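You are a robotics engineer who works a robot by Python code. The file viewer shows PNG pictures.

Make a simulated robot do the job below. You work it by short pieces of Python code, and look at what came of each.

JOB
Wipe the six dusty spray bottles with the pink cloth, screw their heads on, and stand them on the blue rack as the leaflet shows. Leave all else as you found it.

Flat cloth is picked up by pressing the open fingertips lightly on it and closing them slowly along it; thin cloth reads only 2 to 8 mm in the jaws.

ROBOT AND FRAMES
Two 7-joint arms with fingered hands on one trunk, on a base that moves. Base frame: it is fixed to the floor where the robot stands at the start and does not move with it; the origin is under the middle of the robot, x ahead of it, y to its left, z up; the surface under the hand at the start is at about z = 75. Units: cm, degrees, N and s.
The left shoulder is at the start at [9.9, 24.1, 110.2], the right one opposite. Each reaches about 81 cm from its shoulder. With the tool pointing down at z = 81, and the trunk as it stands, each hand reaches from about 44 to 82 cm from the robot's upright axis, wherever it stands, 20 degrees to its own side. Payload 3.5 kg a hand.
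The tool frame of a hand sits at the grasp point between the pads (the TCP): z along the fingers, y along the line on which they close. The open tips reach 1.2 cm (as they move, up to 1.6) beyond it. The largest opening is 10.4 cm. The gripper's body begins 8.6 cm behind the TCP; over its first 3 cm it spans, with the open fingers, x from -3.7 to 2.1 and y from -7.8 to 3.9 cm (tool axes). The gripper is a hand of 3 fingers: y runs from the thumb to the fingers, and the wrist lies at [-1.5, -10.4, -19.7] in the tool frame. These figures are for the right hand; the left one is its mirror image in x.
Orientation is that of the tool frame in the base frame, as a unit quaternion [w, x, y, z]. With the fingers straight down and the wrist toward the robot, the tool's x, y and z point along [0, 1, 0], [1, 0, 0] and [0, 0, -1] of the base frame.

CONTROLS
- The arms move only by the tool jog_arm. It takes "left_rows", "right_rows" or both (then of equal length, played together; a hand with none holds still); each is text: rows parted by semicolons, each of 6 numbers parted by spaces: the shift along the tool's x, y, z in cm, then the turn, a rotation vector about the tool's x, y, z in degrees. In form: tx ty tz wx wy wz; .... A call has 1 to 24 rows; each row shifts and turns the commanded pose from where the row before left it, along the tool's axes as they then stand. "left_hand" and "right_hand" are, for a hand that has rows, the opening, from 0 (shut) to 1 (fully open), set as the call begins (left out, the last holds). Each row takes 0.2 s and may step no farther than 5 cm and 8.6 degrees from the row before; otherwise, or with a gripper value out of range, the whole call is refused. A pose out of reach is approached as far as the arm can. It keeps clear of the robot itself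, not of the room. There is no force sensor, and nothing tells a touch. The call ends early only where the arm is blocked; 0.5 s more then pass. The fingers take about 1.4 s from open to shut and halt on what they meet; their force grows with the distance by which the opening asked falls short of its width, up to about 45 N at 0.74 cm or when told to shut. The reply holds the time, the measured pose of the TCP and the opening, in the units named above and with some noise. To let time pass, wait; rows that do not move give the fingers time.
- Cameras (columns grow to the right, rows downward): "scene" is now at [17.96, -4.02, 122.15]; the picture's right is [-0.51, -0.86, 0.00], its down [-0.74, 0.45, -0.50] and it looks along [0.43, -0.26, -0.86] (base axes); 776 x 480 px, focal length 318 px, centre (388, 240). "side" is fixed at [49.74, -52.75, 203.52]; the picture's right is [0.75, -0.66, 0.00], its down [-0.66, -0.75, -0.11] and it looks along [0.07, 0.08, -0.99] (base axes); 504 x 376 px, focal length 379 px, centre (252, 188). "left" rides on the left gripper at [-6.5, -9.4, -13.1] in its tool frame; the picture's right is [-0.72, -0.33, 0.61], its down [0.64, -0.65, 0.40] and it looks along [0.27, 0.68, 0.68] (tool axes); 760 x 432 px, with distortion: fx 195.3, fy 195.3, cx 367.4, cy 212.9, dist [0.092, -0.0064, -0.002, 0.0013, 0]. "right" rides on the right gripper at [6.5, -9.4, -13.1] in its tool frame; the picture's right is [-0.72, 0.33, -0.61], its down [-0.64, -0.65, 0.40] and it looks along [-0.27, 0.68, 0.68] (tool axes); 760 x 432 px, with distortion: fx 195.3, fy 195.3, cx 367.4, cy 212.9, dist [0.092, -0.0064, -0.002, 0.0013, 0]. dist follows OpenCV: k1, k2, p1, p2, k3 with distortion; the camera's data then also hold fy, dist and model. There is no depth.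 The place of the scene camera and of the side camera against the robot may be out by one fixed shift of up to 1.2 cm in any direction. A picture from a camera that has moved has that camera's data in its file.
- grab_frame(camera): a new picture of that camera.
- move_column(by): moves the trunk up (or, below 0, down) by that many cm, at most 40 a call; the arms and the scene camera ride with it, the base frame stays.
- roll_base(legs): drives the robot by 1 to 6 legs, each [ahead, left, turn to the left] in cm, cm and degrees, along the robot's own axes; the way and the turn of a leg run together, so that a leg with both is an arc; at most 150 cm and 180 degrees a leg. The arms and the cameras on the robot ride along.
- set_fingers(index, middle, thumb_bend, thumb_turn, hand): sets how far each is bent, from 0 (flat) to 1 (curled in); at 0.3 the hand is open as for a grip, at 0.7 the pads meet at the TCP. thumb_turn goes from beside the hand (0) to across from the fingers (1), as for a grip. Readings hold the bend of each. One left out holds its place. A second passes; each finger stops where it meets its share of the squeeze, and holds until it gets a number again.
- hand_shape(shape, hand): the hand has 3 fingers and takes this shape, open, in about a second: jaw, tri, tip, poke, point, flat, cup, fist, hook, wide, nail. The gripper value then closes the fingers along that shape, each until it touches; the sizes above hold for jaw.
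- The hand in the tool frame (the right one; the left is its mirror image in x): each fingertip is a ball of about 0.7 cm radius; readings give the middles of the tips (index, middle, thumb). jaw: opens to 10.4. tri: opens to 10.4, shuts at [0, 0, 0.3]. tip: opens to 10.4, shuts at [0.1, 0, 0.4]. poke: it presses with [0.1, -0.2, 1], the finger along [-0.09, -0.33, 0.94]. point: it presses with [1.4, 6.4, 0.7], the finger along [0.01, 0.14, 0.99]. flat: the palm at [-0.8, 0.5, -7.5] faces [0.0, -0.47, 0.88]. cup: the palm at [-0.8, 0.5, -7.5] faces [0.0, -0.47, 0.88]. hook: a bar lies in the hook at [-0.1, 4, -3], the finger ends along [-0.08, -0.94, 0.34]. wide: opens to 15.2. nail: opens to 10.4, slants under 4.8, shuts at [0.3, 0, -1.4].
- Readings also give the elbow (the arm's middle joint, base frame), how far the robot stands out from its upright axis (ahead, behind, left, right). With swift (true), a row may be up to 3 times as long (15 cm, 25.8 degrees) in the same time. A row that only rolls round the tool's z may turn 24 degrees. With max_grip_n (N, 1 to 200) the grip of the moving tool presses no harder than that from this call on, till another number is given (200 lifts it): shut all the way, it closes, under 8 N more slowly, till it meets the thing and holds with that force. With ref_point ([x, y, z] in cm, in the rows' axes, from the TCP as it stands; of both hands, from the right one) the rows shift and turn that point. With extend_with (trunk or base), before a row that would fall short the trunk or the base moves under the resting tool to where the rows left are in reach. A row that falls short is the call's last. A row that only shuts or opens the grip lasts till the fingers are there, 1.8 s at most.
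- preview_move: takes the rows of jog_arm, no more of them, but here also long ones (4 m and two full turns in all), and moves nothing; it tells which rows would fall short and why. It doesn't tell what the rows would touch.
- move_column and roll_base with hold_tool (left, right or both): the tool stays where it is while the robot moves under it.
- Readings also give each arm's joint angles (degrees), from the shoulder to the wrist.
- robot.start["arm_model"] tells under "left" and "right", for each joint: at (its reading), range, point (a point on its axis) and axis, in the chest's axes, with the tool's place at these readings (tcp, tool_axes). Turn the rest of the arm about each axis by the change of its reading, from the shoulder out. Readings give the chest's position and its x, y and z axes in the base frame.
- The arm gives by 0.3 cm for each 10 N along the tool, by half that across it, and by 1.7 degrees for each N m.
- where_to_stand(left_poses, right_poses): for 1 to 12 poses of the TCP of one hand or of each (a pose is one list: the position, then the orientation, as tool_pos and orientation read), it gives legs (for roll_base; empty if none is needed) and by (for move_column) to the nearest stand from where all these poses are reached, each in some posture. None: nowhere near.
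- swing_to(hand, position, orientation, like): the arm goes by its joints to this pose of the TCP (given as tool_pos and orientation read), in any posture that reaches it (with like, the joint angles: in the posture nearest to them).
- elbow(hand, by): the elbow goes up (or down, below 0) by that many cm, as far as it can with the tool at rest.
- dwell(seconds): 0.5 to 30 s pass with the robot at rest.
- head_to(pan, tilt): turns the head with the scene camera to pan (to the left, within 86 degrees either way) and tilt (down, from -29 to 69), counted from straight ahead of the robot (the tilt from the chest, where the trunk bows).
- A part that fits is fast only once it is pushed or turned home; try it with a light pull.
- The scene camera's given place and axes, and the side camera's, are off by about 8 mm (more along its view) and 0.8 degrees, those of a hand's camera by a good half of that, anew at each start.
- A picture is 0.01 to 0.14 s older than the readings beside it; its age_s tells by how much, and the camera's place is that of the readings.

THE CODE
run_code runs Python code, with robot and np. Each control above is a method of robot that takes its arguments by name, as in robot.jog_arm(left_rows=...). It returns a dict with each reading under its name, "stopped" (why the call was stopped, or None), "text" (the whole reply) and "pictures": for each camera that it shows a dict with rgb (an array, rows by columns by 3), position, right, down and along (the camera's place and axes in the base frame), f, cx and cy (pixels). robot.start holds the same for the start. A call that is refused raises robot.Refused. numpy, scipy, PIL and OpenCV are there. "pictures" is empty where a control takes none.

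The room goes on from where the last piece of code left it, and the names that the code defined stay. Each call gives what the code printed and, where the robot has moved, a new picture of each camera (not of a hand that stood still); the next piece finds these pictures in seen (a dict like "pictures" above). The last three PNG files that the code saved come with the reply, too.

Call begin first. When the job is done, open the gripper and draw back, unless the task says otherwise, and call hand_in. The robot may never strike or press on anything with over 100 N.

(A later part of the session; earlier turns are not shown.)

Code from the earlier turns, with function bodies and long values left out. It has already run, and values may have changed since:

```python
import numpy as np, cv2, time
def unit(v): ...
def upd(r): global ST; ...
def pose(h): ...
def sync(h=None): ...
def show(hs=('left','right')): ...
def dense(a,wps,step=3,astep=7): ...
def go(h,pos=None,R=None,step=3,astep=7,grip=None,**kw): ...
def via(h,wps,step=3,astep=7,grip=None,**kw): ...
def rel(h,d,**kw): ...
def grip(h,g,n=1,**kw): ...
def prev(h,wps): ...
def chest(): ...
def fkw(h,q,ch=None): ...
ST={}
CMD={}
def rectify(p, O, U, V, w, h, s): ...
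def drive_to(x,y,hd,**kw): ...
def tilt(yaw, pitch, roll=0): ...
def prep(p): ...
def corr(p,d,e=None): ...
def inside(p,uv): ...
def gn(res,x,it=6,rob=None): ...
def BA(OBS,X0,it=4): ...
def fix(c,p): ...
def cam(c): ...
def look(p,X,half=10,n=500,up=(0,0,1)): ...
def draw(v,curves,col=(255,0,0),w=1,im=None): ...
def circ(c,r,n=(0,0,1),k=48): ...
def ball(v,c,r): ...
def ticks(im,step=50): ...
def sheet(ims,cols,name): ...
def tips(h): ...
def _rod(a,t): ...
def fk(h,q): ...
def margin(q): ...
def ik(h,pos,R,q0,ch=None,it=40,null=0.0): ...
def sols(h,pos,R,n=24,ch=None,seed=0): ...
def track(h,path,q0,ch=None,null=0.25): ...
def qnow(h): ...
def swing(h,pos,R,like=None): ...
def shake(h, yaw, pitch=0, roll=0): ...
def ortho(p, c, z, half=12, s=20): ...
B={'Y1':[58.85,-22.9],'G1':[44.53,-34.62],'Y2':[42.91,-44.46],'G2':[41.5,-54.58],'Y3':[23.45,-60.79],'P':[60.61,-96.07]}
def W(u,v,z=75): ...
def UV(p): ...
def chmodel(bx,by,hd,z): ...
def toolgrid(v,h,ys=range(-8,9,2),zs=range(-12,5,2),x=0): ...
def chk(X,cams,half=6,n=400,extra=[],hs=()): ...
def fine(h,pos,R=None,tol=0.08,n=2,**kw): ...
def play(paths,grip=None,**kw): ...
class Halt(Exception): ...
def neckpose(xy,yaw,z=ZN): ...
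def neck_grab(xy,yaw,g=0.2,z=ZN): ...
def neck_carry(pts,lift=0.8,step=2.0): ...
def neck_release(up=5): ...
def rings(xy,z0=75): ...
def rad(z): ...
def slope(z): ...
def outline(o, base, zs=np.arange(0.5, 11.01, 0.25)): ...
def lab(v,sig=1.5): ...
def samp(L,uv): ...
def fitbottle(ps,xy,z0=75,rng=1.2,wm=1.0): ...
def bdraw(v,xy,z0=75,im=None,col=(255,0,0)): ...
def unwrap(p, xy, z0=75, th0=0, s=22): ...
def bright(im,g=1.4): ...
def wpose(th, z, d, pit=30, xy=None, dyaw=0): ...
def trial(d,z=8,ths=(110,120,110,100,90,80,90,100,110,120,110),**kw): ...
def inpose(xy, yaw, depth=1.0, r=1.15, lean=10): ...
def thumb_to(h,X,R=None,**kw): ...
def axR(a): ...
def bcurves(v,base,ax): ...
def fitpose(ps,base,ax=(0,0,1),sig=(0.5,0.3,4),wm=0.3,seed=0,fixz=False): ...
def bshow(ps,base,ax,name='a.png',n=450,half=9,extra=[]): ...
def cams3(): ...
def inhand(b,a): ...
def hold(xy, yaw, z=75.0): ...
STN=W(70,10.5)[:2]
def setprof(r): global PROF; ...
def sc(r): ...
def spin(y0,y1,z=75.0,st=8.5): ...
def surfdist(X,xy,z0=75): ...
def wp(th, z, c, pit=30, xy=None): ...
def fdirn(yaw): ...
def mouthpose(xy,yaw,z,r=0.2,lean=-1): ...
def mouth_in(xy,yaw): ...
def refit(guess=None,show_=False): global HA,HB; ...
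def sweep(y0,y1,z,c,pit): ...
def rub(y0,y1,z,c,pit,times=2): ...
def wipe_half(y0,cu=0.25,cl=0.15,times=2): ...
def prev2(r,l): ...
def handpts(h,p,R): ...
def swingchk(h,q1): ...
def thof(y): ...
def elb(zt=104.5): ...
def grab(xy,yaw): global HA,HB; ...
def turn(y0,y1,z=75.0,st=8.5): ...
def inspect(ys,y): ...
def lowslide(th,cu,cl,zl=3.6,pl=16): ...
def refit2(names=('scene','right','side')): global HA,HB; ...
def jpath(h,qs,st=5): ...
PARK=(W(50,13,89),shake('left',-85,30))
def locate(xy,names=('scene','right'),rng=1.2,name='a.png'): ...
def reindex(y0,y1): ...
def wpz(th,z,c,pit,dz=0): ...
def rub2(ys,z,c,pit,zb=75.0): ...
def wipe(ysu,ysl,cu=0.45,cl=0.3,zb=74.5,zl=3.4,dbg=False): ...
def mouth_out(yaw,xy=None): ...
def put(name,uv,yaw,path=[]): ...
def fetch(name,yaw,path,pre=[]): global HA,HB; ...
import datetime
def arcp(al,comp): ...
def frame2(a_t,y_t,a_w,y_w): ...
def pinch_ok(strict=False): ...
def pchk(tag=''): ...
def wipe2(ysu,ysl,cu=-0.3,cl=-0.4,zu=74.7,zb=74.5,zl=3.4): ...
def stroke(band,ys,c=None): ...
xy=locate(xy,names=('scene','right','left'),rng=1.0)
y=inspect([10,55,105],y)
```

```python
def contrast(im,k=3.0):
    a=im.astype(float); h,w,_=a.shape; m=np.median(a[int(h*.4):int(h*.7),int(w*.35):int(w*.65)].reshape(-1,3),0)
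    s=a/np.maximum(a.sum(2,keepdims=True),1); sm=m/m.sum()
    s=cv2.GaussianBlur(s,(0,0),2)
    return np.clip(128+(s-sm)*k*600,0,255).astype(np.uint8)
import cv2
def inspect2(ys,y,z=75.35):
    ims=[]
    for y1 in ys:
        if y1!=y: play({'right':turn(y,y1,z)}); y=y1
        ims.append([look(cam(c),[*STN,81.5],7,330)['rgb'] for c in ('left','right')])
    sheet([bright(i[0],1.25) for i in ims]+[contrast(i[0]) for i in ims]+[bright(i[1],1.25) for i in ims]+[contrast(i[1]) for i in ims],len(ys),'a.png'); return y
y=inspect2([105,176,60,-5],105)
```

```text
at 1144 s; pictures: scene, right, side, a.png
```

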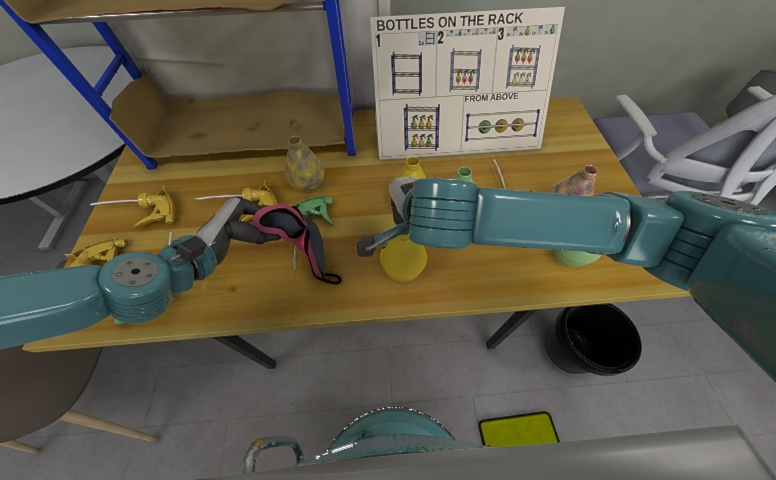

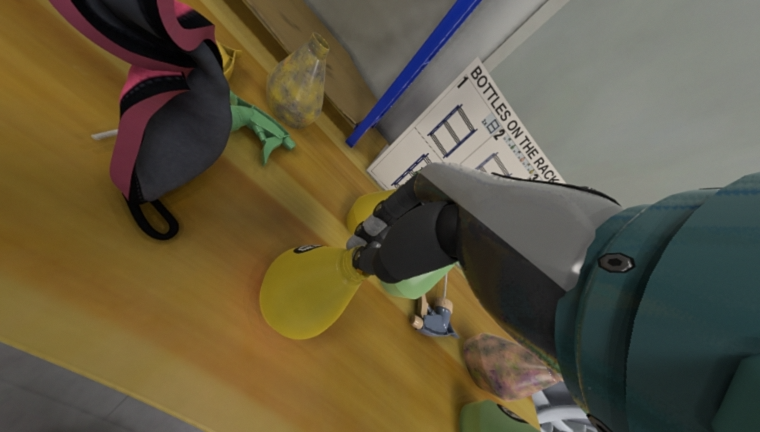

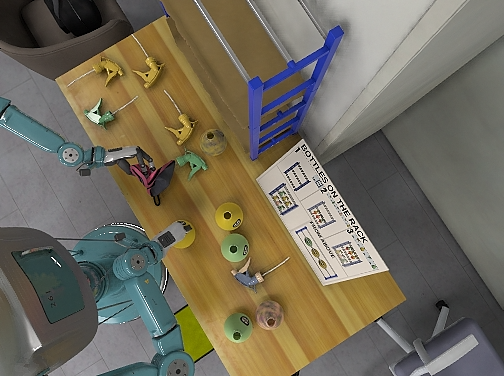

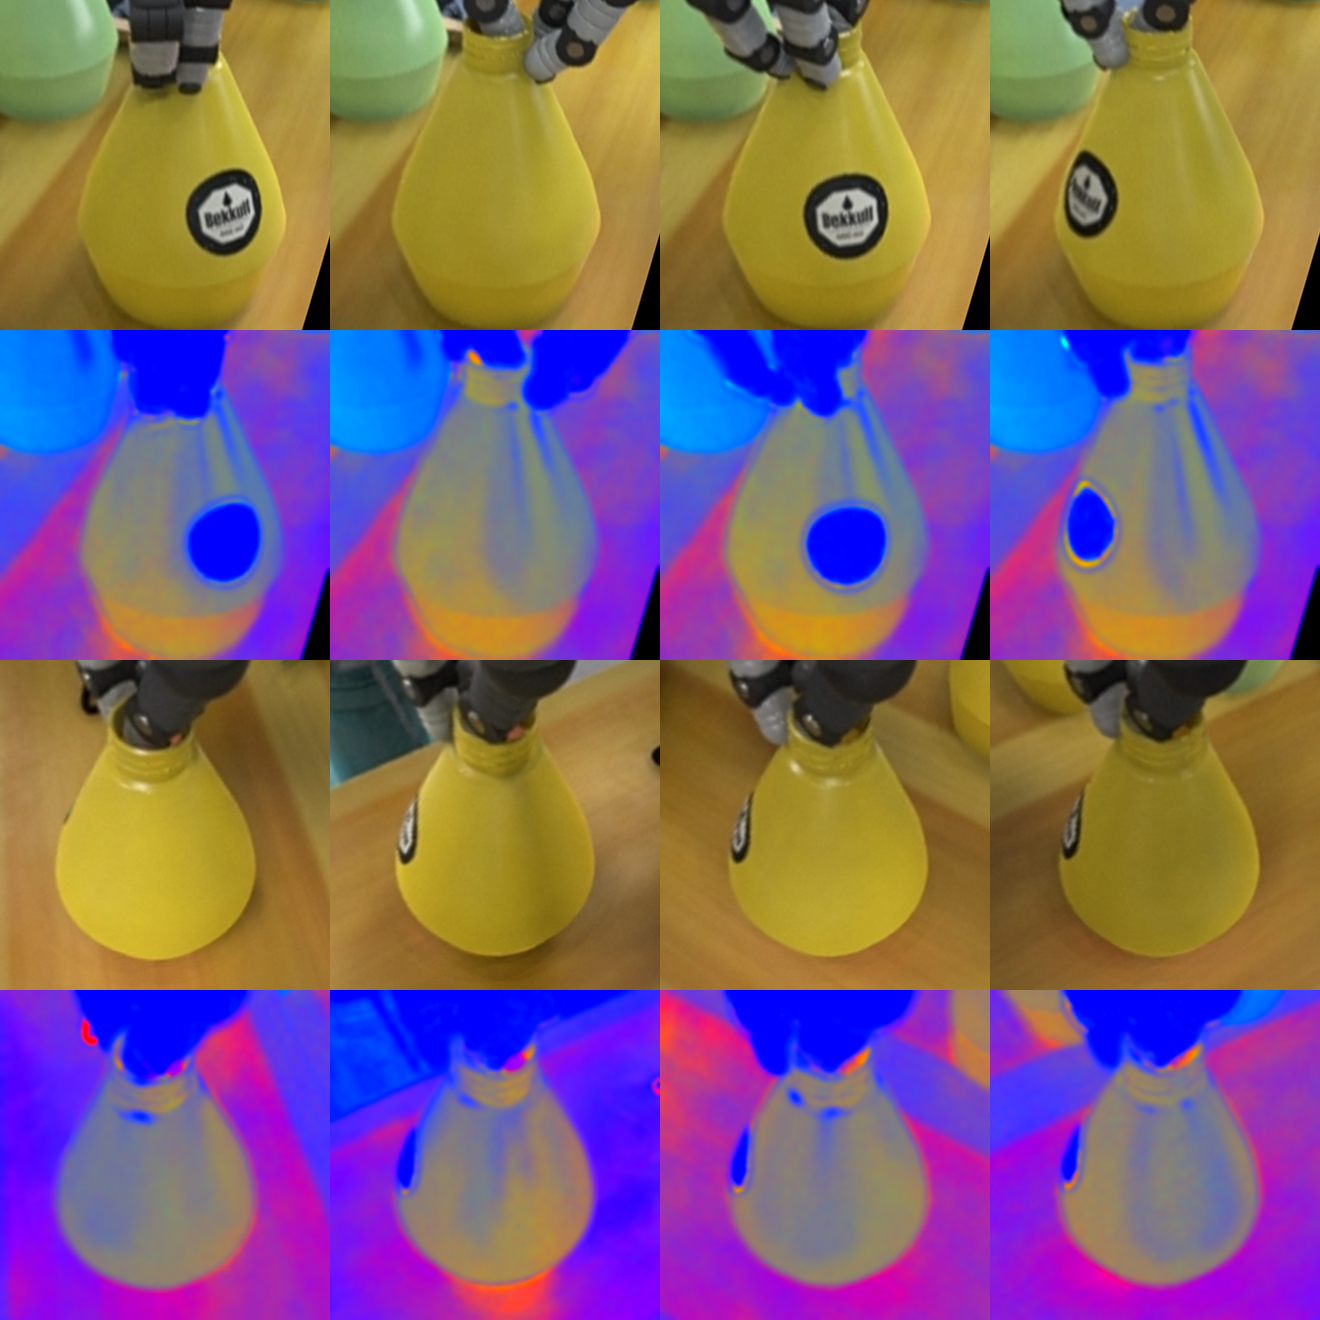

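```python
elb(); sync('right'); refit()
put('Y3',(94,6.5),40,[hold(W(82,8.5),20,76.0)])
go('right',CMD['right'][0]+[0,0,2.5])
xy=locate(B['Y3'],name='a.png',rng=1.5); B['Y3']=list(xy)
print(prev('right',[mouthpose(B['P'],40,93),mouthpose(B['P'],40,87.6),mouthpose(B['P'],40,93.5),mouthpose(W(97,20),30,93.5),mouthpose(W(88,14.7),20,93.5)]))
via('right',[mouthpose(B['P'],40,93)],step=3.5)
xy=locate(B['P'],name='b.png',rng=1.5); B['P']=list(xy); show()
```

```text
bottle [ 30.84 -39.12  74.91] [ 0.01 -0.01  1.  ] in hand [-0.25 -2.26 12.54] [-0.    0.07 -1.  ]
located [ 23.63 -62.17] [93.98  6.65] moved [0.15 0.  ] views [array([0.02, 0.08]), array([-0.01, -0.01])]
every row is in reach
right fingertips at the last pose, as now bent (base frame): [[34.8, -56.1, 93.2], [35.4, -57.7, 93.2], [32.8, -57.5, 93.3]]
located [ 35.67 -77.53] [107.29  20.92] moved [-0.12 -0.27] views [array([-0.01,  0.17]), array([ 0.05, -0.04])]
left pos [ 36.87 -20.12  89.19] err [ 0.16 -0.41  0.19] aerr 0.1 z [ 0.08 -0.86 -0.5 ] y [1.   0.09 0.  ] gap 0.0 q [  71.   63. -106.  118.  146.   27.   -4.] elb [ 16.  19. 112.]
right pos [ 37.13 -76.34  93.35] err [0.25 0.03 0.12] aerr 0.2 z [-0.01 -0.01 -1.  ] y [ 0.76  0.64 -0.01] gap 1.0 q [ 82.  61. -78.  65. 112. -61. -54.] elb [  3. -79. 116.]
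 t 1153.1 base [-12.28, -26.71, -9.0] chest [-7.9, -27.48, 120.3] stopped None
at 1153 s; pictures: scene, right, side, a.png, b.png
```

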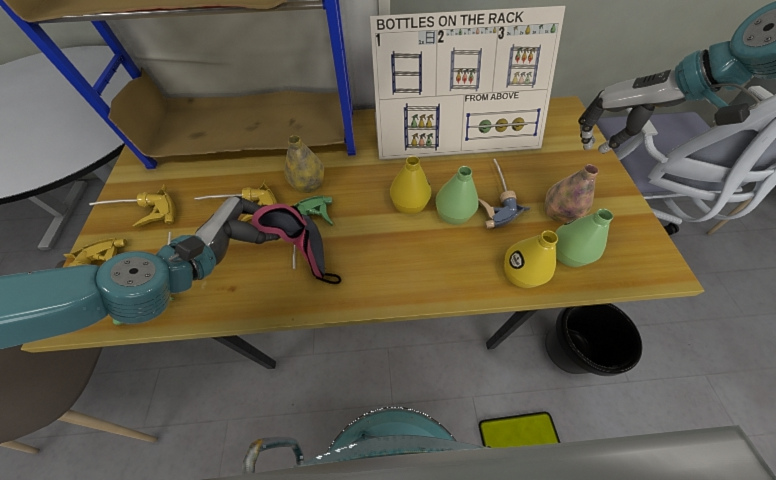

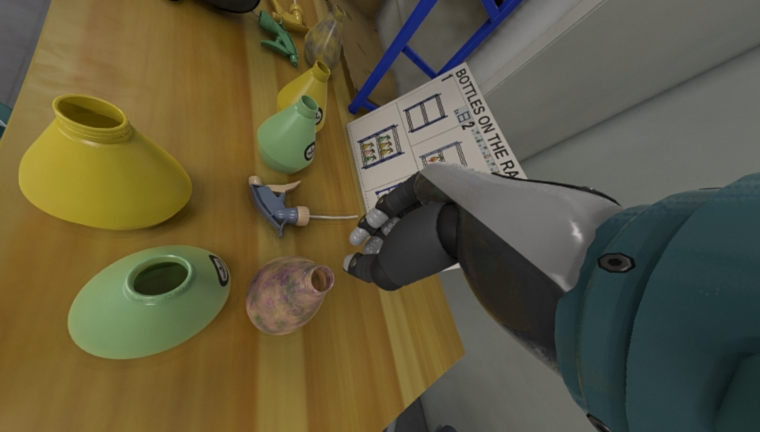

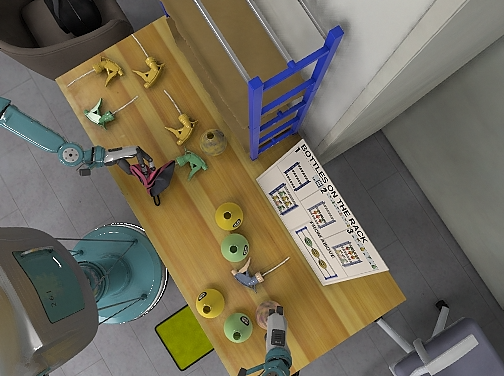

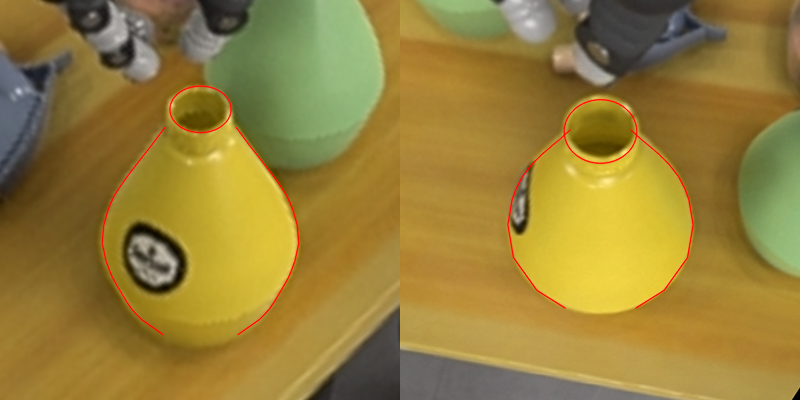

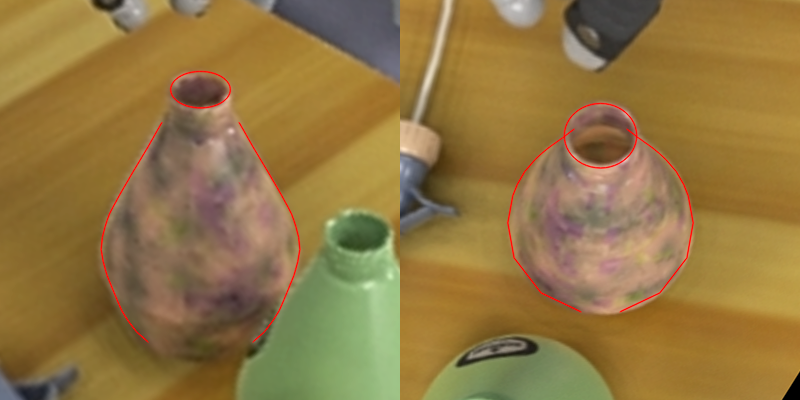

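```python
def mouth_in(xy,yaw):
    sync('right')
    fine('right',*mouthpose(xy,yaw,89.6,0.2,-1),tol=0.12,n=1,step=1.5)
    a=mouthpose(xy,yaw,89.6,0.2,-1); off=CMD['right'][0]-a[0]
    t=mouthpose(xy,yaw,87.55,0.25,0)
    go('right',t[0]+off*[1,1,0.5],t[1],step=0.7)
    e=pose('right')[0]-t[0]
    if e[2]>0.15 and e[2]<0.5: go('right',CMD['right'][0]-[0,0,min(e[2],0.25)])
    th=tips('right')[2]-np.array([xy[0],xy[1],88.3])
    if th[2]>-0.8: print('thumb',th); raise Halt('thumb not in')
    grip('right',0.0,max_grip_n=15)
    print('in: thumb',th,'gap',ST['right_finger_gap'],ST['right_fingertips'])
print(mouthpose([0,0],0,87.55,0.25,0)[0],mouthpose([0,0],0,89.6,0.2,-1)[0])
mouth_in(xy,40); HB=np.array([0.1,-1.7,12.4]); HA=unit([-0.01,0.04,-1])
via('right',[hold(xy,40,76),hold(xy,40,80.5)],step=1.5)
vs,out=chk([*xy,86],('scene','right','left'),half=10,n=450); sheet(out,3,'a.png'); pchk()
```

```text
[ 1.45 -0.02 87.8 ] [ 1.4  -0.02 89.83]
in: thumb [ 0.21  0.02 -0.81] gap 0.07 [[0.64, 0.49, 0.29], [-1.17, 0.39, 0.27], [0.04, -0.59, 0.22]]
 pinch 1.22 1.56 errR [-0.23 -0.08 -0.14] errL [ 0.18 -0.41  0.16]
at 1158 s; pictures: scene, right, side, a.png
```

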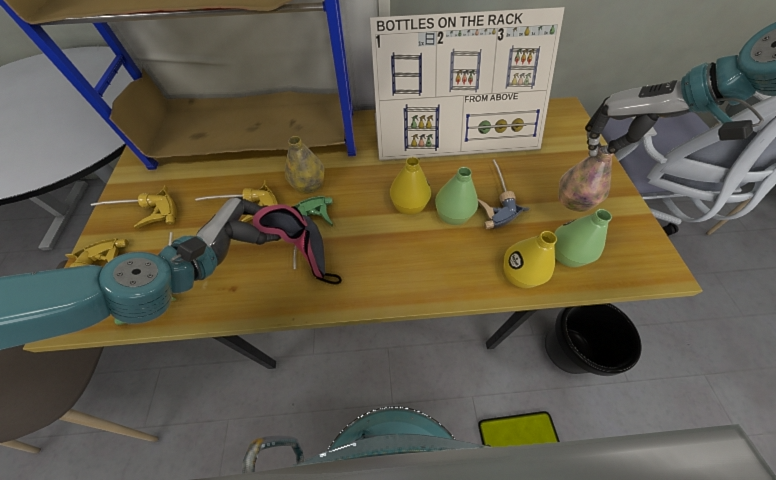

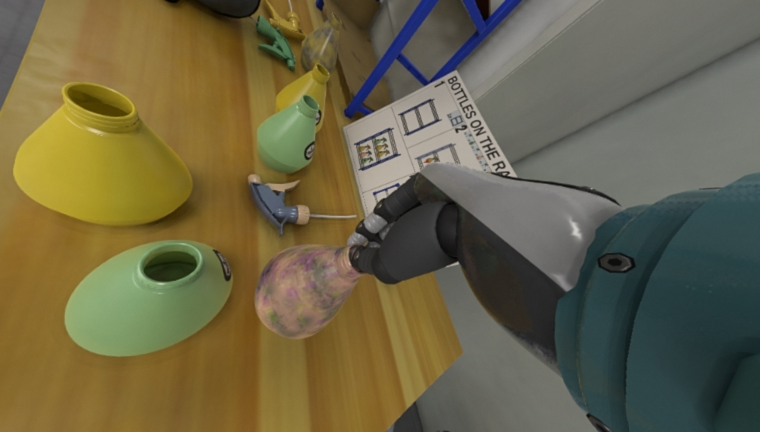

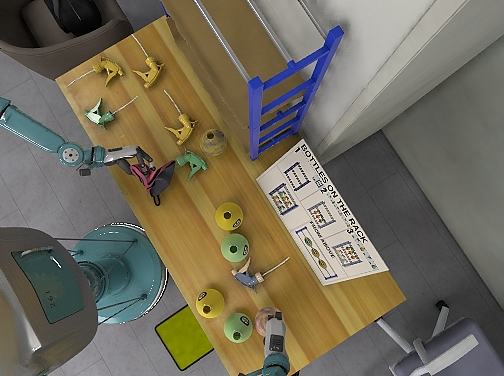

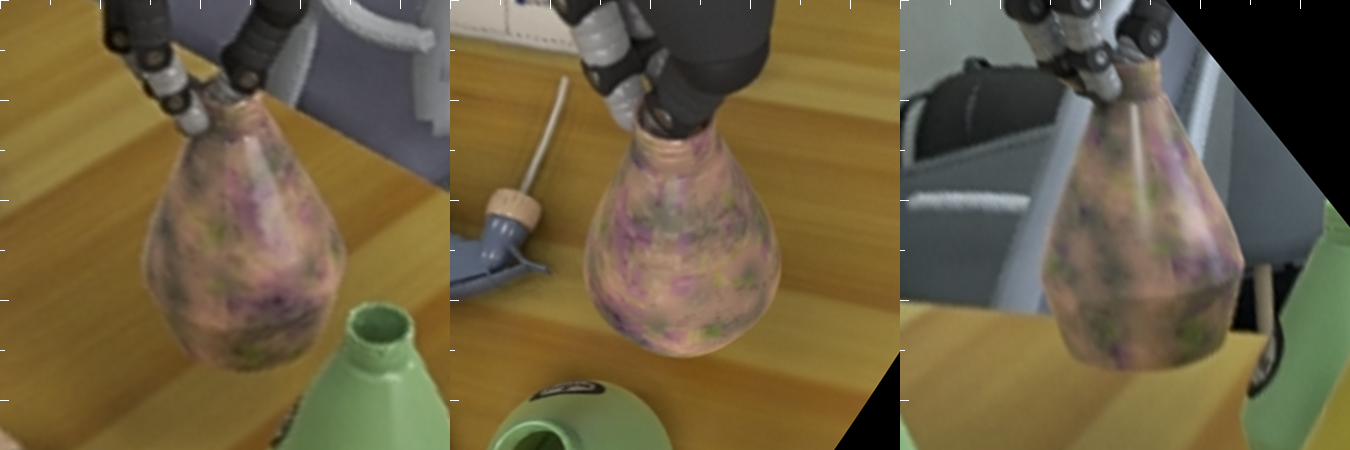

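```python
def mouth_in(xy,yaw):
    sync('right')
    fine('right',*mouthpose(xy,yaw,89.6,0.2,-1),tol=0.15,n=1,step=1.5)
    a=mouthpose(xy,yaw,89.6,0.2,-1); off=CMD['right'][0]-a[0]
    t=mouthpose(xy,yaw,87.1,0.25,0)
    go('right',t[0]+off*[1,1,0],t[1],step=0.7)
    th=tips('right')[2]-np.array([xy[0],xy[1],88.3])
    if th[2]>-0.7: print('thumb',th); raise Halt('thumb not in')
    if th[2]>-1.08:
        go('right',CMD['right'][0]-[0,0,min(th[2]+1.2,0.3)]); th=tips('right')[2]-np.array([xy[0],xy[1],88.3])
    grip('right',0.0,max_grip_n=15)
    print('in: thumb',th,'gap',ST['right_finger_gap'],ST['right_fingertips'])
HB=np.array([0.2,-2.2,12.6]); HA=unit([-0.01,0.07,-1])
via('right',[hold(W(98,19.5),32,80.7),hold(W(88.5,14.8),22,80.7),hold(W(79,11),10,79),hold(STN,0,76.2),hold(STN,0,75.2)],step=2.6,astep=8)
elb(); refit(); go('right',*hold(STN,0,75.0))
reindex(0,0)
y=stroke('u',[0,176],0.0)
y=inspect([176],y)
```

```text
elbow 107.55 -> 104.75 [ 62.  28. -79. 118.  20. -87.  74.]
bottle [ 30.87 -38.73  74.81] [ 0.02 -0.06  1.  ] in hand [ 0.43 -2.37 12.86] [-0.07  0.08 -0.99]
reindex [ 31.12 -39.04] [ 31.13 -39.03]
in: thumb [ 0.2  -0.06 -1.17] gap 0.34 [[0.54, 0.35, 0.23], [-1.04, 0.57, 0.3], [0.03, -0.65, 0.15]]
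bottle [ 31.13 -39.11  74.76] [0.01 0.   1.  ] in hand [-0.14 -1.49 12.46] [ 0.01  0.01 -1.  ]
start pinch 1.12 1.60 errR [0.1  0.05 0.11] errL [-0.21  0.09  0.26]
y88 pinch 1.33 1.38 errR [0.1  0.15 0.19] errL [-0.23  0.37  0.1 ]
y176 pinch 1.20 1.51 errR [0.02 0.2  0.22] errL [-0.2   0.24 -0.  ]
bottle [ 31.97 -39.78  75.05] [-0.07  0.06  1.  ] in hand [ 0.48 -2.35 12.48] [-0.05  0.09 -0.99]
at 1181 s; pictures: scene, right, left, side, a.png
```

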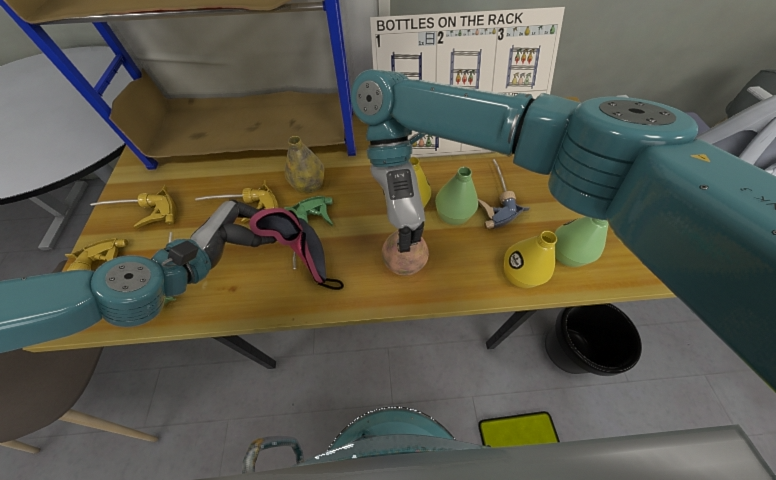

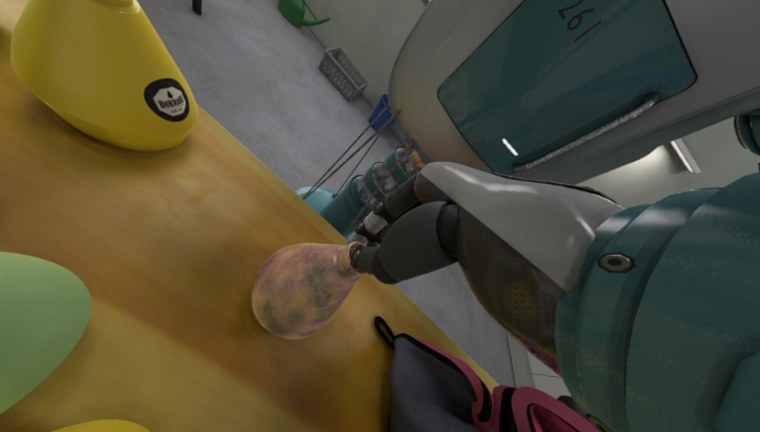

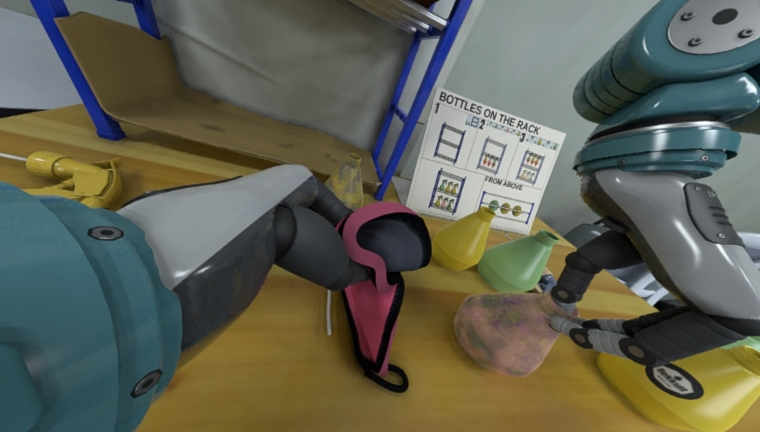

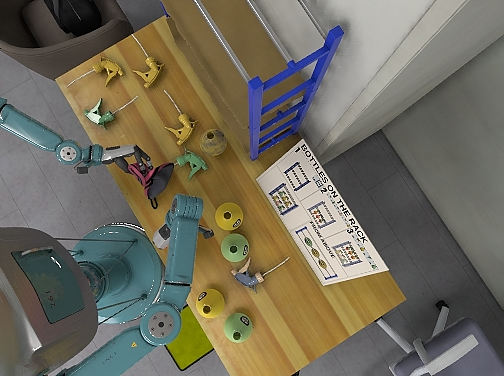

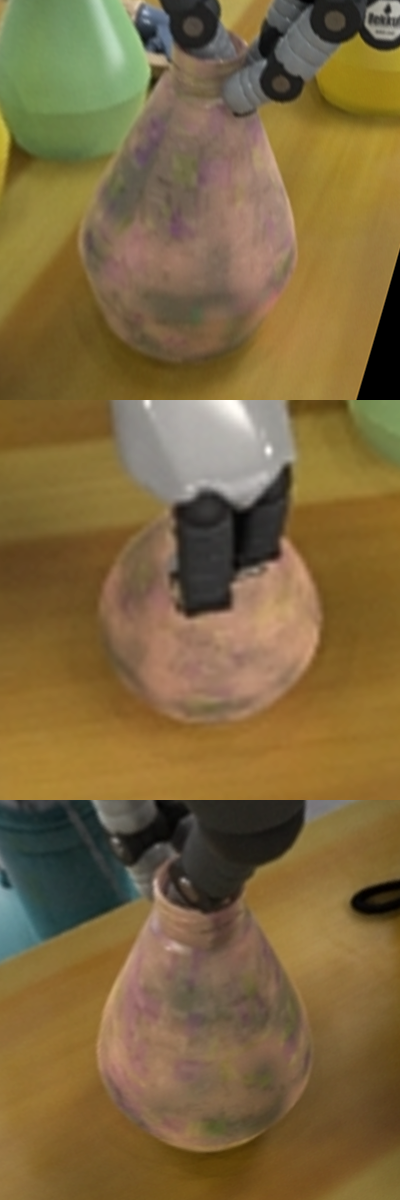

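```python
def stroke(band,ys,c=None):
    if band=='u': y=wipe2(ys,[],cu=-0.1 if c is None else c,zu=74.85)
    else: y=wipe2([],ys,cu=0.1,cl=-0.3 if c is None else c,zu=74.85,zb=74.7)
    refit()
    p,R=pose('right'); a=R@HA
    if np.hypot(a[0],a[1])>0.2: raise Halt('bottle leaning')
    if np.hypot(a[0],a[1])>0.1 or np.hypot(HA[0],HA[1])>0.14:
        print('straighten and regrip'); sync('right')
        via('right',[hold(STN,y,75.3),hold(STN,y,75.0)],step=0.8,astep=3); refit(); reindex(y,y)
    return y
stroke('u',[176,0]); stroke('l',[0,176]); stroke('l',[176,0]); y=stroke('u',[0,176])
y=inspect([176],y)
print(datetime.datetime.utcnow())
```

```text
start pinch 1.29 1.41 errR [-0.03  0.09 -0.08] errL [-0.27 -0.27 -0.14]
y88 pinch 1.10 1.39 errR [-0.12 -0.23  0.31] errL [ 0.24 -0.12 -0.04]
y0 pinch 1.14 1.41 errR [-0.    0.04  0.32] errL [-0.05 -0.26 -0.06]
bottle [ 30.5  -41.33  75.02] [0.06 0.17 0.98] in hand [-1.77 -2.97 12.7 ] [ 0.12  0.15 -0.98]
straighten and regrip
bottle [ 31.01 -37.28  75.31] [-0.02 -0.1   0.99] in hand [ 0.03 -2.95 12.35] [ 0.02  0.13 -0.99]
reindex [ 31.18 -38.44] [ 31.16 -38.67]
in: thumb [ 0.29  0.05 -1.13] gap 0.17 [[0.61, 0.42, 0.25], [-1.07, 0.54, 0.35], [0.01, -0.88, 0.15]]
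bottle [ 31.16 -38.89  74.9 ] [0.01 0.01 1.  ] in hand [-0.33 -1.44 12.54] [ 0.01  0.01 -1.  ]
start pinch 1.20 1.55 errR [0.06 0.02 0.04] errL [ 0.11  0.11 -0.06]
y88 pinch 1.04 1.42 errR [ 0.05 -0.03  0.04] errL [0.16 0.21 0.01]
Traceback (most recent call last):
  File "code123", line 3, in stroke
    else: y=wipe2([],ys,cu=0.1,cl=-0.3 if c is None else c,zu=74.85,zb=74.7)
            ~~~~~^^^^^^^^^^^^^^^^^^^^^^^^^^^^^^^^^^^^^^^^^^^^^^^^^^^^^^^^^^^
  File "code112", line 24, in wipe2
    y=strokes(ysl,zl,cl,18,zb); th=thof(y)
  File "code112", line 18, in strokes
    for a,b in zip(mid[:-1],mid[1:]): rub2([a,b],z,c,pit,zz); pchk('y%d'%b)
                                                              ~~~~^^^^^^^^^
  File "code112", line 8, in pchk
    raise Halt('pinch slipping')
Halt: pinch slipping
at 1210 s; pictures: scene, right, left, side
```

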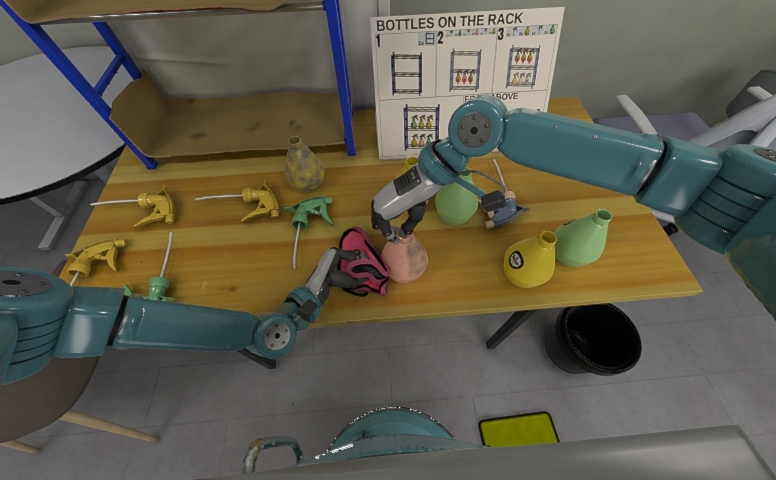

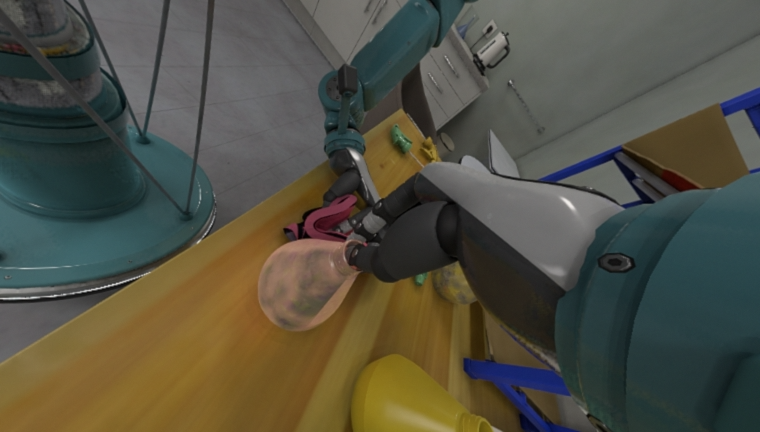

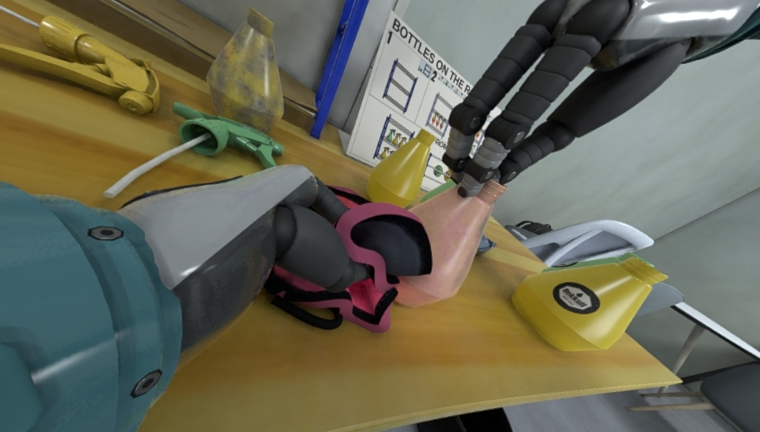

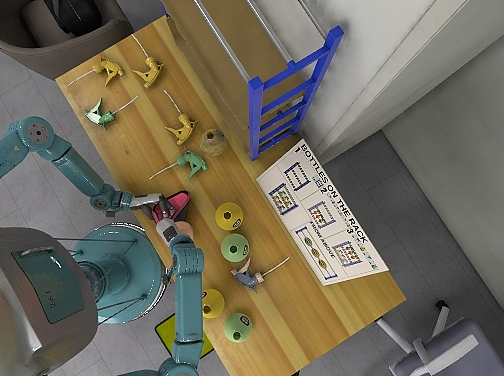

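```python
def pchk(tag=''):
    d,d2=pinch_ok(); e=pose('right')[0]-CMD['right'][0]; el=pose('left')[0]-CMD['left'][0]
    print(tag,'pinch %.2f %.2f'%(d,d2),'errR',e,'errL',el)
    if d<0.9: raise Halt('pinch slipping')
y=rub2([88,176],3.4,-0.3,18,74.7); th=thof(y); pchk()
play({'left':dense(CMD['left'],[wp(th,5.5,3,22),wp((th+90)/2,9,8,30),PARK],3.5,8),'right':[CMD['right']]*2+[hold(STN,y,74.9)]})
refit()
stroke('l',[176,0]); y=stroke('u',[0,176],0.2)
y=inspect([176],y)
```

```text
pinch 1.12 1.44 errR [0.21 0.01 0.15] errL [0.24 0.01 0.18]
bottle [ 31.2  -39.43  74.9 ] [-0.01 -0.    1.  ] in hand [ 0.   -1.44 12.36] [ 0.01  0.02 -1.  ]
start pinch 1.01 1.23 errR [0.15 0.05 0.17] errL [ 0.31 -0.27 -0.13]
y88 pinch 1.05 1.40 errR [0.01 0.05 0.41] errL [ 0.12  0.08 -0.14]
y0 pinch 0.99 1.54 errR [0.07 0.1  0.38] errL [-0.05  0.03 -0.13]
bottle [ 30.89 -39.36  74.86] [0.02 0.01 1.  ] in hand [-0.28 -1.8  12.5 ] [ 0.02  0.04 -1.  ]
start pinch 0.98 1.40 errR [ 0.01 -0.06  0.09] errL [-0.31 -0.06  0.1 ]
y88 pinch 1.16 1.45 errR [ 0.11 -0.03  0.08] errL [-0.19  0.08 -0.09]
y176 pinch 1.13 1.48 errR [-0.16 -0.12  0.2 ] errL [-0.09  0.16 -0.13]
bottle [ 31.75 -39.92  75.06] [-0.08  0.07  0.99] in hand [ 0.51 -2.78 12.43] [-0.04  0.13 -0.99]
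straighten and regrip
bottle [ 31.13 -39.48  74.96] [0.01 0.03 1.  ] in hand [ 0.84 -2.63 12.39] [-0.07  0.12 -0.99]
reindex [ 30.28 -39.07] [ 30.35 -39.24]
in: thumb [-0.21  0.08 -1.27] gap 0.21 [[0.51, 0.42, 0.3], [-1.12, 0.38, 0.44], [0.11, -0.88, 0.24]]
bottle [ 30.23 -39.35  74.73] [-0.02  0.02  1.  ] in hand [ 0.27 -1.36 12.57] [-0.02  0.02 -1.  ]
at 1247 s; pictures: scene, right, left, side, a.png
```

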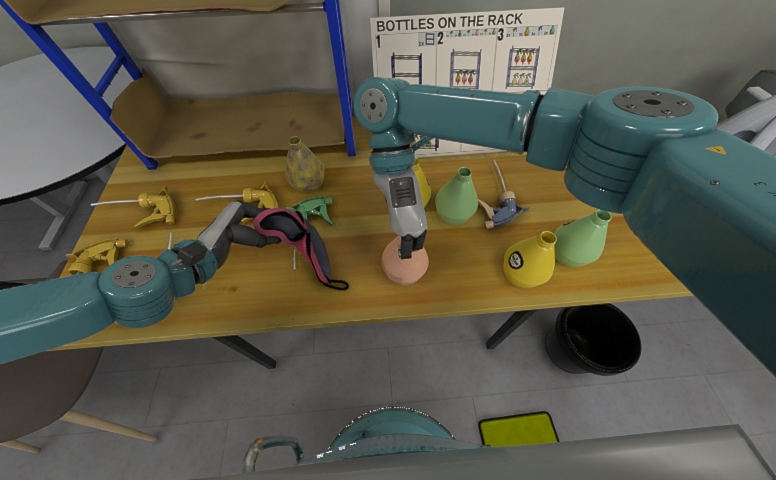

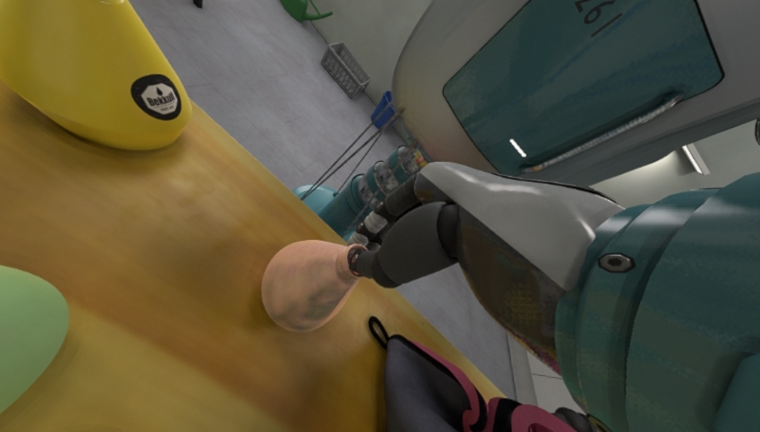

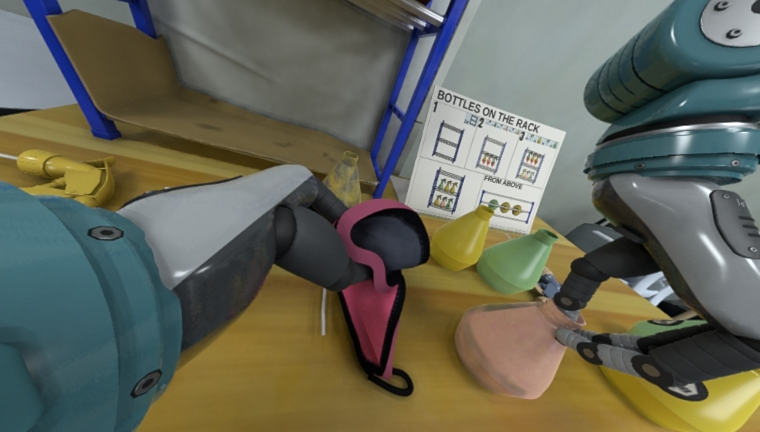

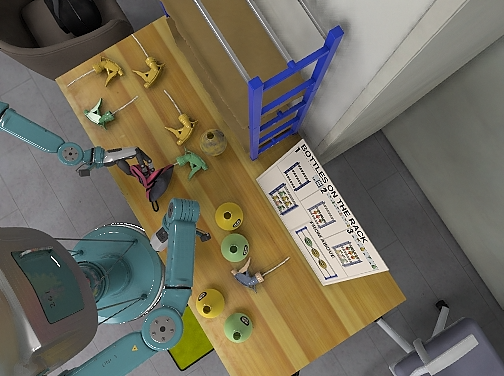

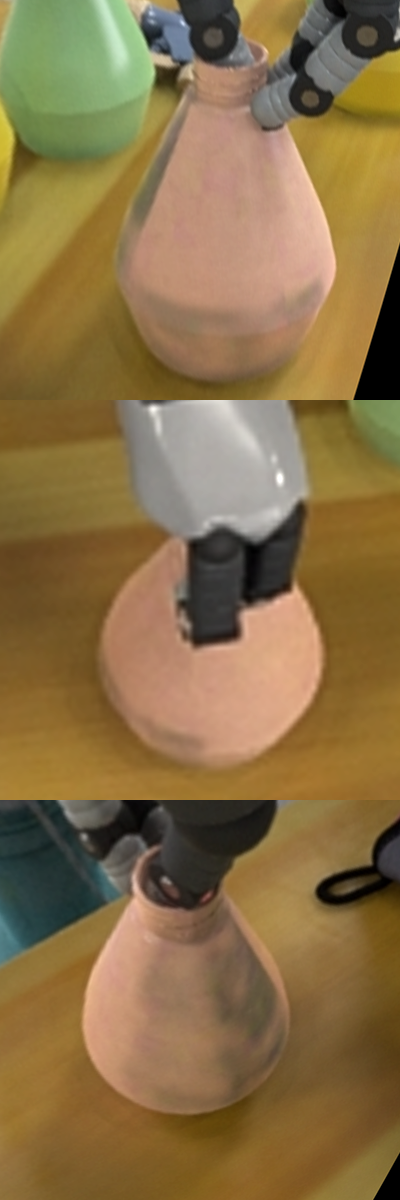

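```python
y=stroke('l',[176,60,176],-0.7)
ims=[look(cam('left'),[*STN,81.5],8,400)['rgb']]
reindex(176,0)
stroke('u',[0,150],0.2); stroke('l',[150,0],-0.7); stroke('l',[0,150],-0.7); y=stroke('u',[150,0],0.2)
y=inspect([0,80,160],y)
sheet([bright(i,1.25) for i in ims],1,'b.png')
```

```text
start pinch 1.25 1.43 errR [-0.07  0.02 -0.08] errL [-0.14 -0.05 -0.01]
y118 pinch 1.18 1.50 errR [-0.07  0.14  0.21] errL [0.25 0.2  0.08]
y60 pinch 1.31 1.50 errR [-0.16  0.12  0.22] errL [-0.12  0.16 -0.13]
y118 pinch 0.97 1.45 errR [0.08 0.19 0.16] errL [-0.04  0.1  -0.09]
y176 pinch 1.07 1.41 errR [-0.11  0.12  0.18] errL [ 0.04 -0.01  0.07]
bottle [ 31.7  -39.35  74.93] [-0.05  0.03  1.  ] in hand [ 0.71 -2.12 12.45] [-0.05  0.07 -1.  ]
elbow 111.59 -> 104.56 [ 63.  26. -73. 118.  28. -92.  70.]
reindex [ 30.19 -38.77] [ 30.23 -38.7 ]
in: thumb [ 0.41 -0.18 -1.1 ] gap 0.32 [[0.65, 0.35, 0.34], [-1.09, 0.5, 0.23], [-0.21, -0.72, 0.19]]
bottle [ 29.94 -39.06  75.01] [0.04 0.01 1.  ] in hand [-0.13 -1.85 12.43] [ 0.01  0.04 -1.  ]
start pinch 1.25 1.53 errR [-0.2  -0.09  0.13] errL [-0.05  0.28 -0.4 ]
y75 pinch 1.36 1.41 errR [-0.   -0.02  0.21] errL [ 0.01  0.4  -0.27]
y150 pinch 1.24 1.45 errR [-0.2   0.    0.11] errL [ 0.18  0.27 -0.34]
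bottle [ 30.86 -38.9   74.87] [-0.01  0.01  1.  ] in hand [-0.14 -1.76 12.52] [-0.    0.05 -1.  ]
start pinch 1.25 1.59 errR [ 0.   -0.03  0.1 ] errL [ 0.14  0.09 -0.48]
y75 pinch 1.43 1.47 errR [ 0.01 -0.1   0.21] errL [ 0.13  0.13 -0.17]
y0 pinch 1.18 1.41 errR [ 0.03 -0.05  0.27] errL [ 0.02  0.14 -0.08]
bottle [ 31.07 -38.8   74.95] [-0.01  0.03  1.  ] in hand [ 0.32 -1.92 12.42] [ 0.02  0.04 -1.  ]
start pinch 1.23 1.49 errR [-0.17  0.21  0.15] errL [-0.04  0.12  0.01]
y75 pinch 1.13 1.54 errR [0.03 0.06 0.35] errL [ 0.16  0.32 -0.02]
y150 pinch 1.31 1.45 errR [ 0.12 -0.    0.28] errL [ 0.18  0.23 -0.04]
bottle [ 31.8  -38.24  74.93] [-0.03 -0.01  1.  ] in hand [-0.54 -2.19 12.39] [ 0.03  0.07 -1.  ]
start pinch 1.27 1.54 errR [ 0.04 -0.18  0.05] errL [-0.16 -0.28 -0.17]
y75 pinch 1.24 1.54 errR [ 0.06 -0.27  0.1 ] errL [ 0.1  -0.31 -0.03]
y0 pinch 1.09 1.55 errR [-0.01 -0.33  0.07] errL [ 0.16 -0.17 -0.23]
bottle [ 31.09 -39.2   74.99] [-0.  0.  1.] in hand [-0.31 -2.27 12.32] [ 0.03  0.07 -1.  ]
at 1322 s; pictures: scene, right, side, a.png, b.png
```

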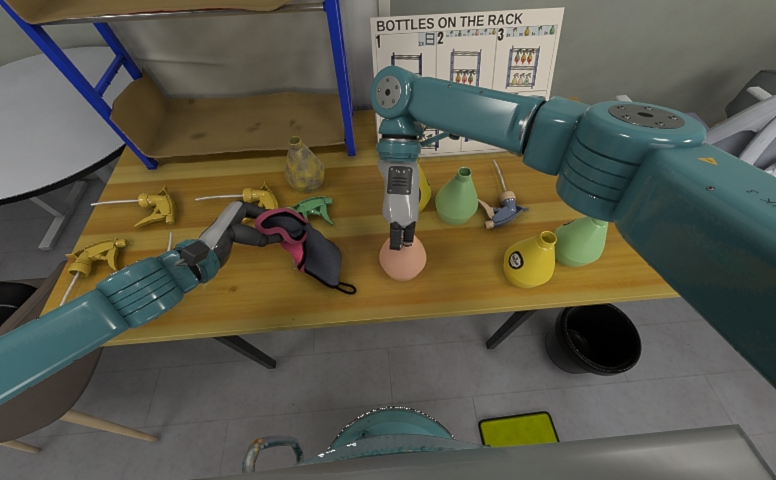

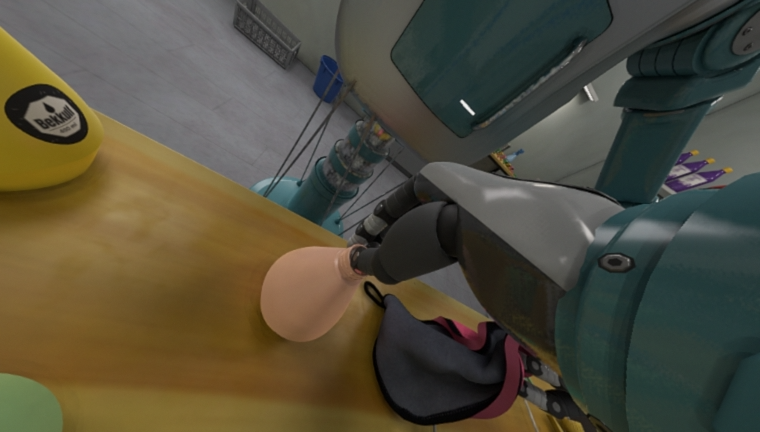

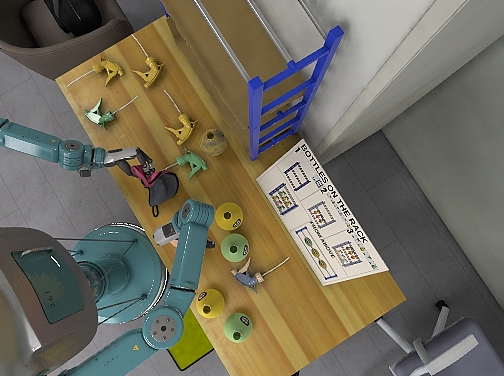

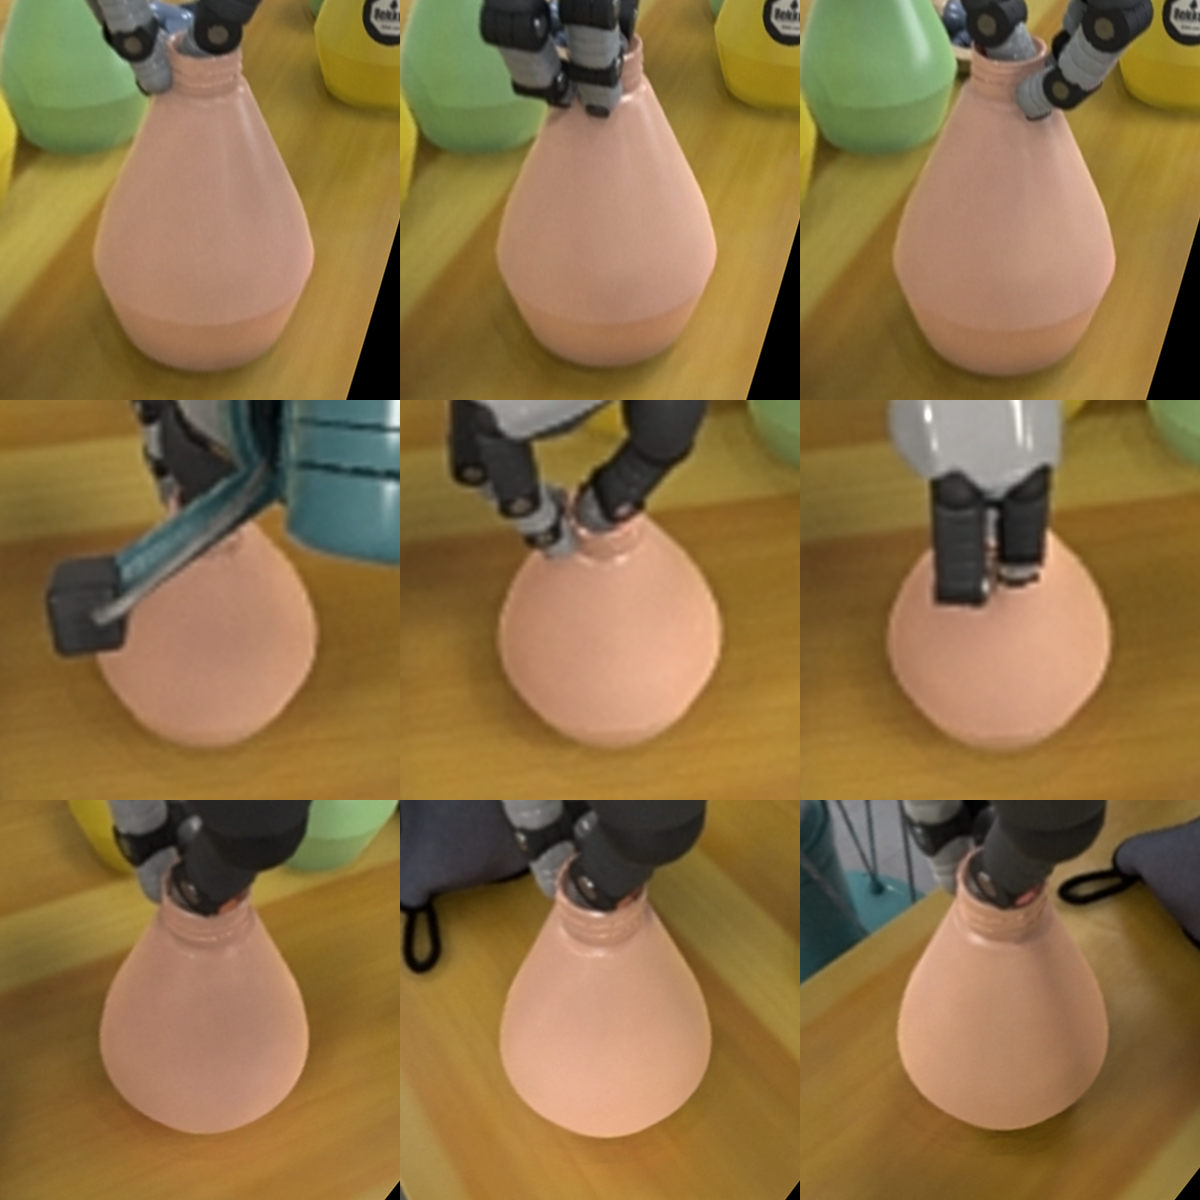

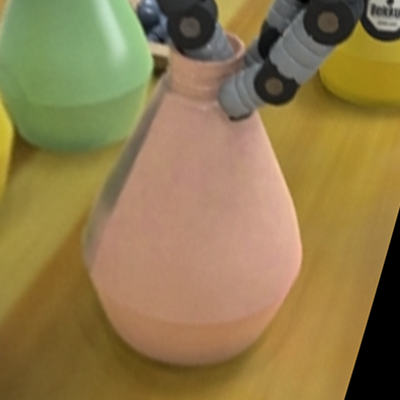

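```python
print(ST['left_fingertips'],ST['left_finger_gap'])
reindex(160,20)
y=inspect([100,20],20); elb(); show()
```

```text
[[-0.33, -0.48, 0.04], [1.3, 0.59, 0.75], [1.1, -1.0, 0.07]] 0.0
elbow 111.33 -> 104.81 [ 61.  31. -68. 117.  36. -79.  47.]
reindex [ 30.76 -38.95] [ 30.65 -39.03]
in: thumb [ 0.35  0.07 -1.46] gap 0.13 [[0.64, 0.53, 0.39], [-1.03, 0.5, 0.31], [-0.06, -0.76, 0.14]]
bottle [ 30.71 -39.05  75.01] [0.   0.01 1.  ] in hand [ 0.06 -1.56 12.09] [ 0.01  0.01 -1.  ]
left pos [ 36.49 -20.24  88.75] err [-0.22 -0.53 -0.25] aerr 0.3 z [ 0.08 -0.86 -0.5 ] y [1.   0.09 0.  ] gap 0.0 q [ 25.  57. -51. 117.   5. -20. 118.] elb [  8.  19. 104.]
right pos [ 32.81 -38.58  87.3 ] err [0.2  0.13 0.15] aerr 0.8 z [ 0.01  0.01 -1.  ] y [0.93 0.35 0.01] gap 0.11 q [ 58.  31. -71. 114.  32. -72.  47.] elb [ 10. -68. 104.]
 t 1338.1 base [-12.28, -26.71, -9.0] chest [-7.98, -27.49, 120.47] stopped None
at 1338 s; pictures: scene, right, side, a.png
```

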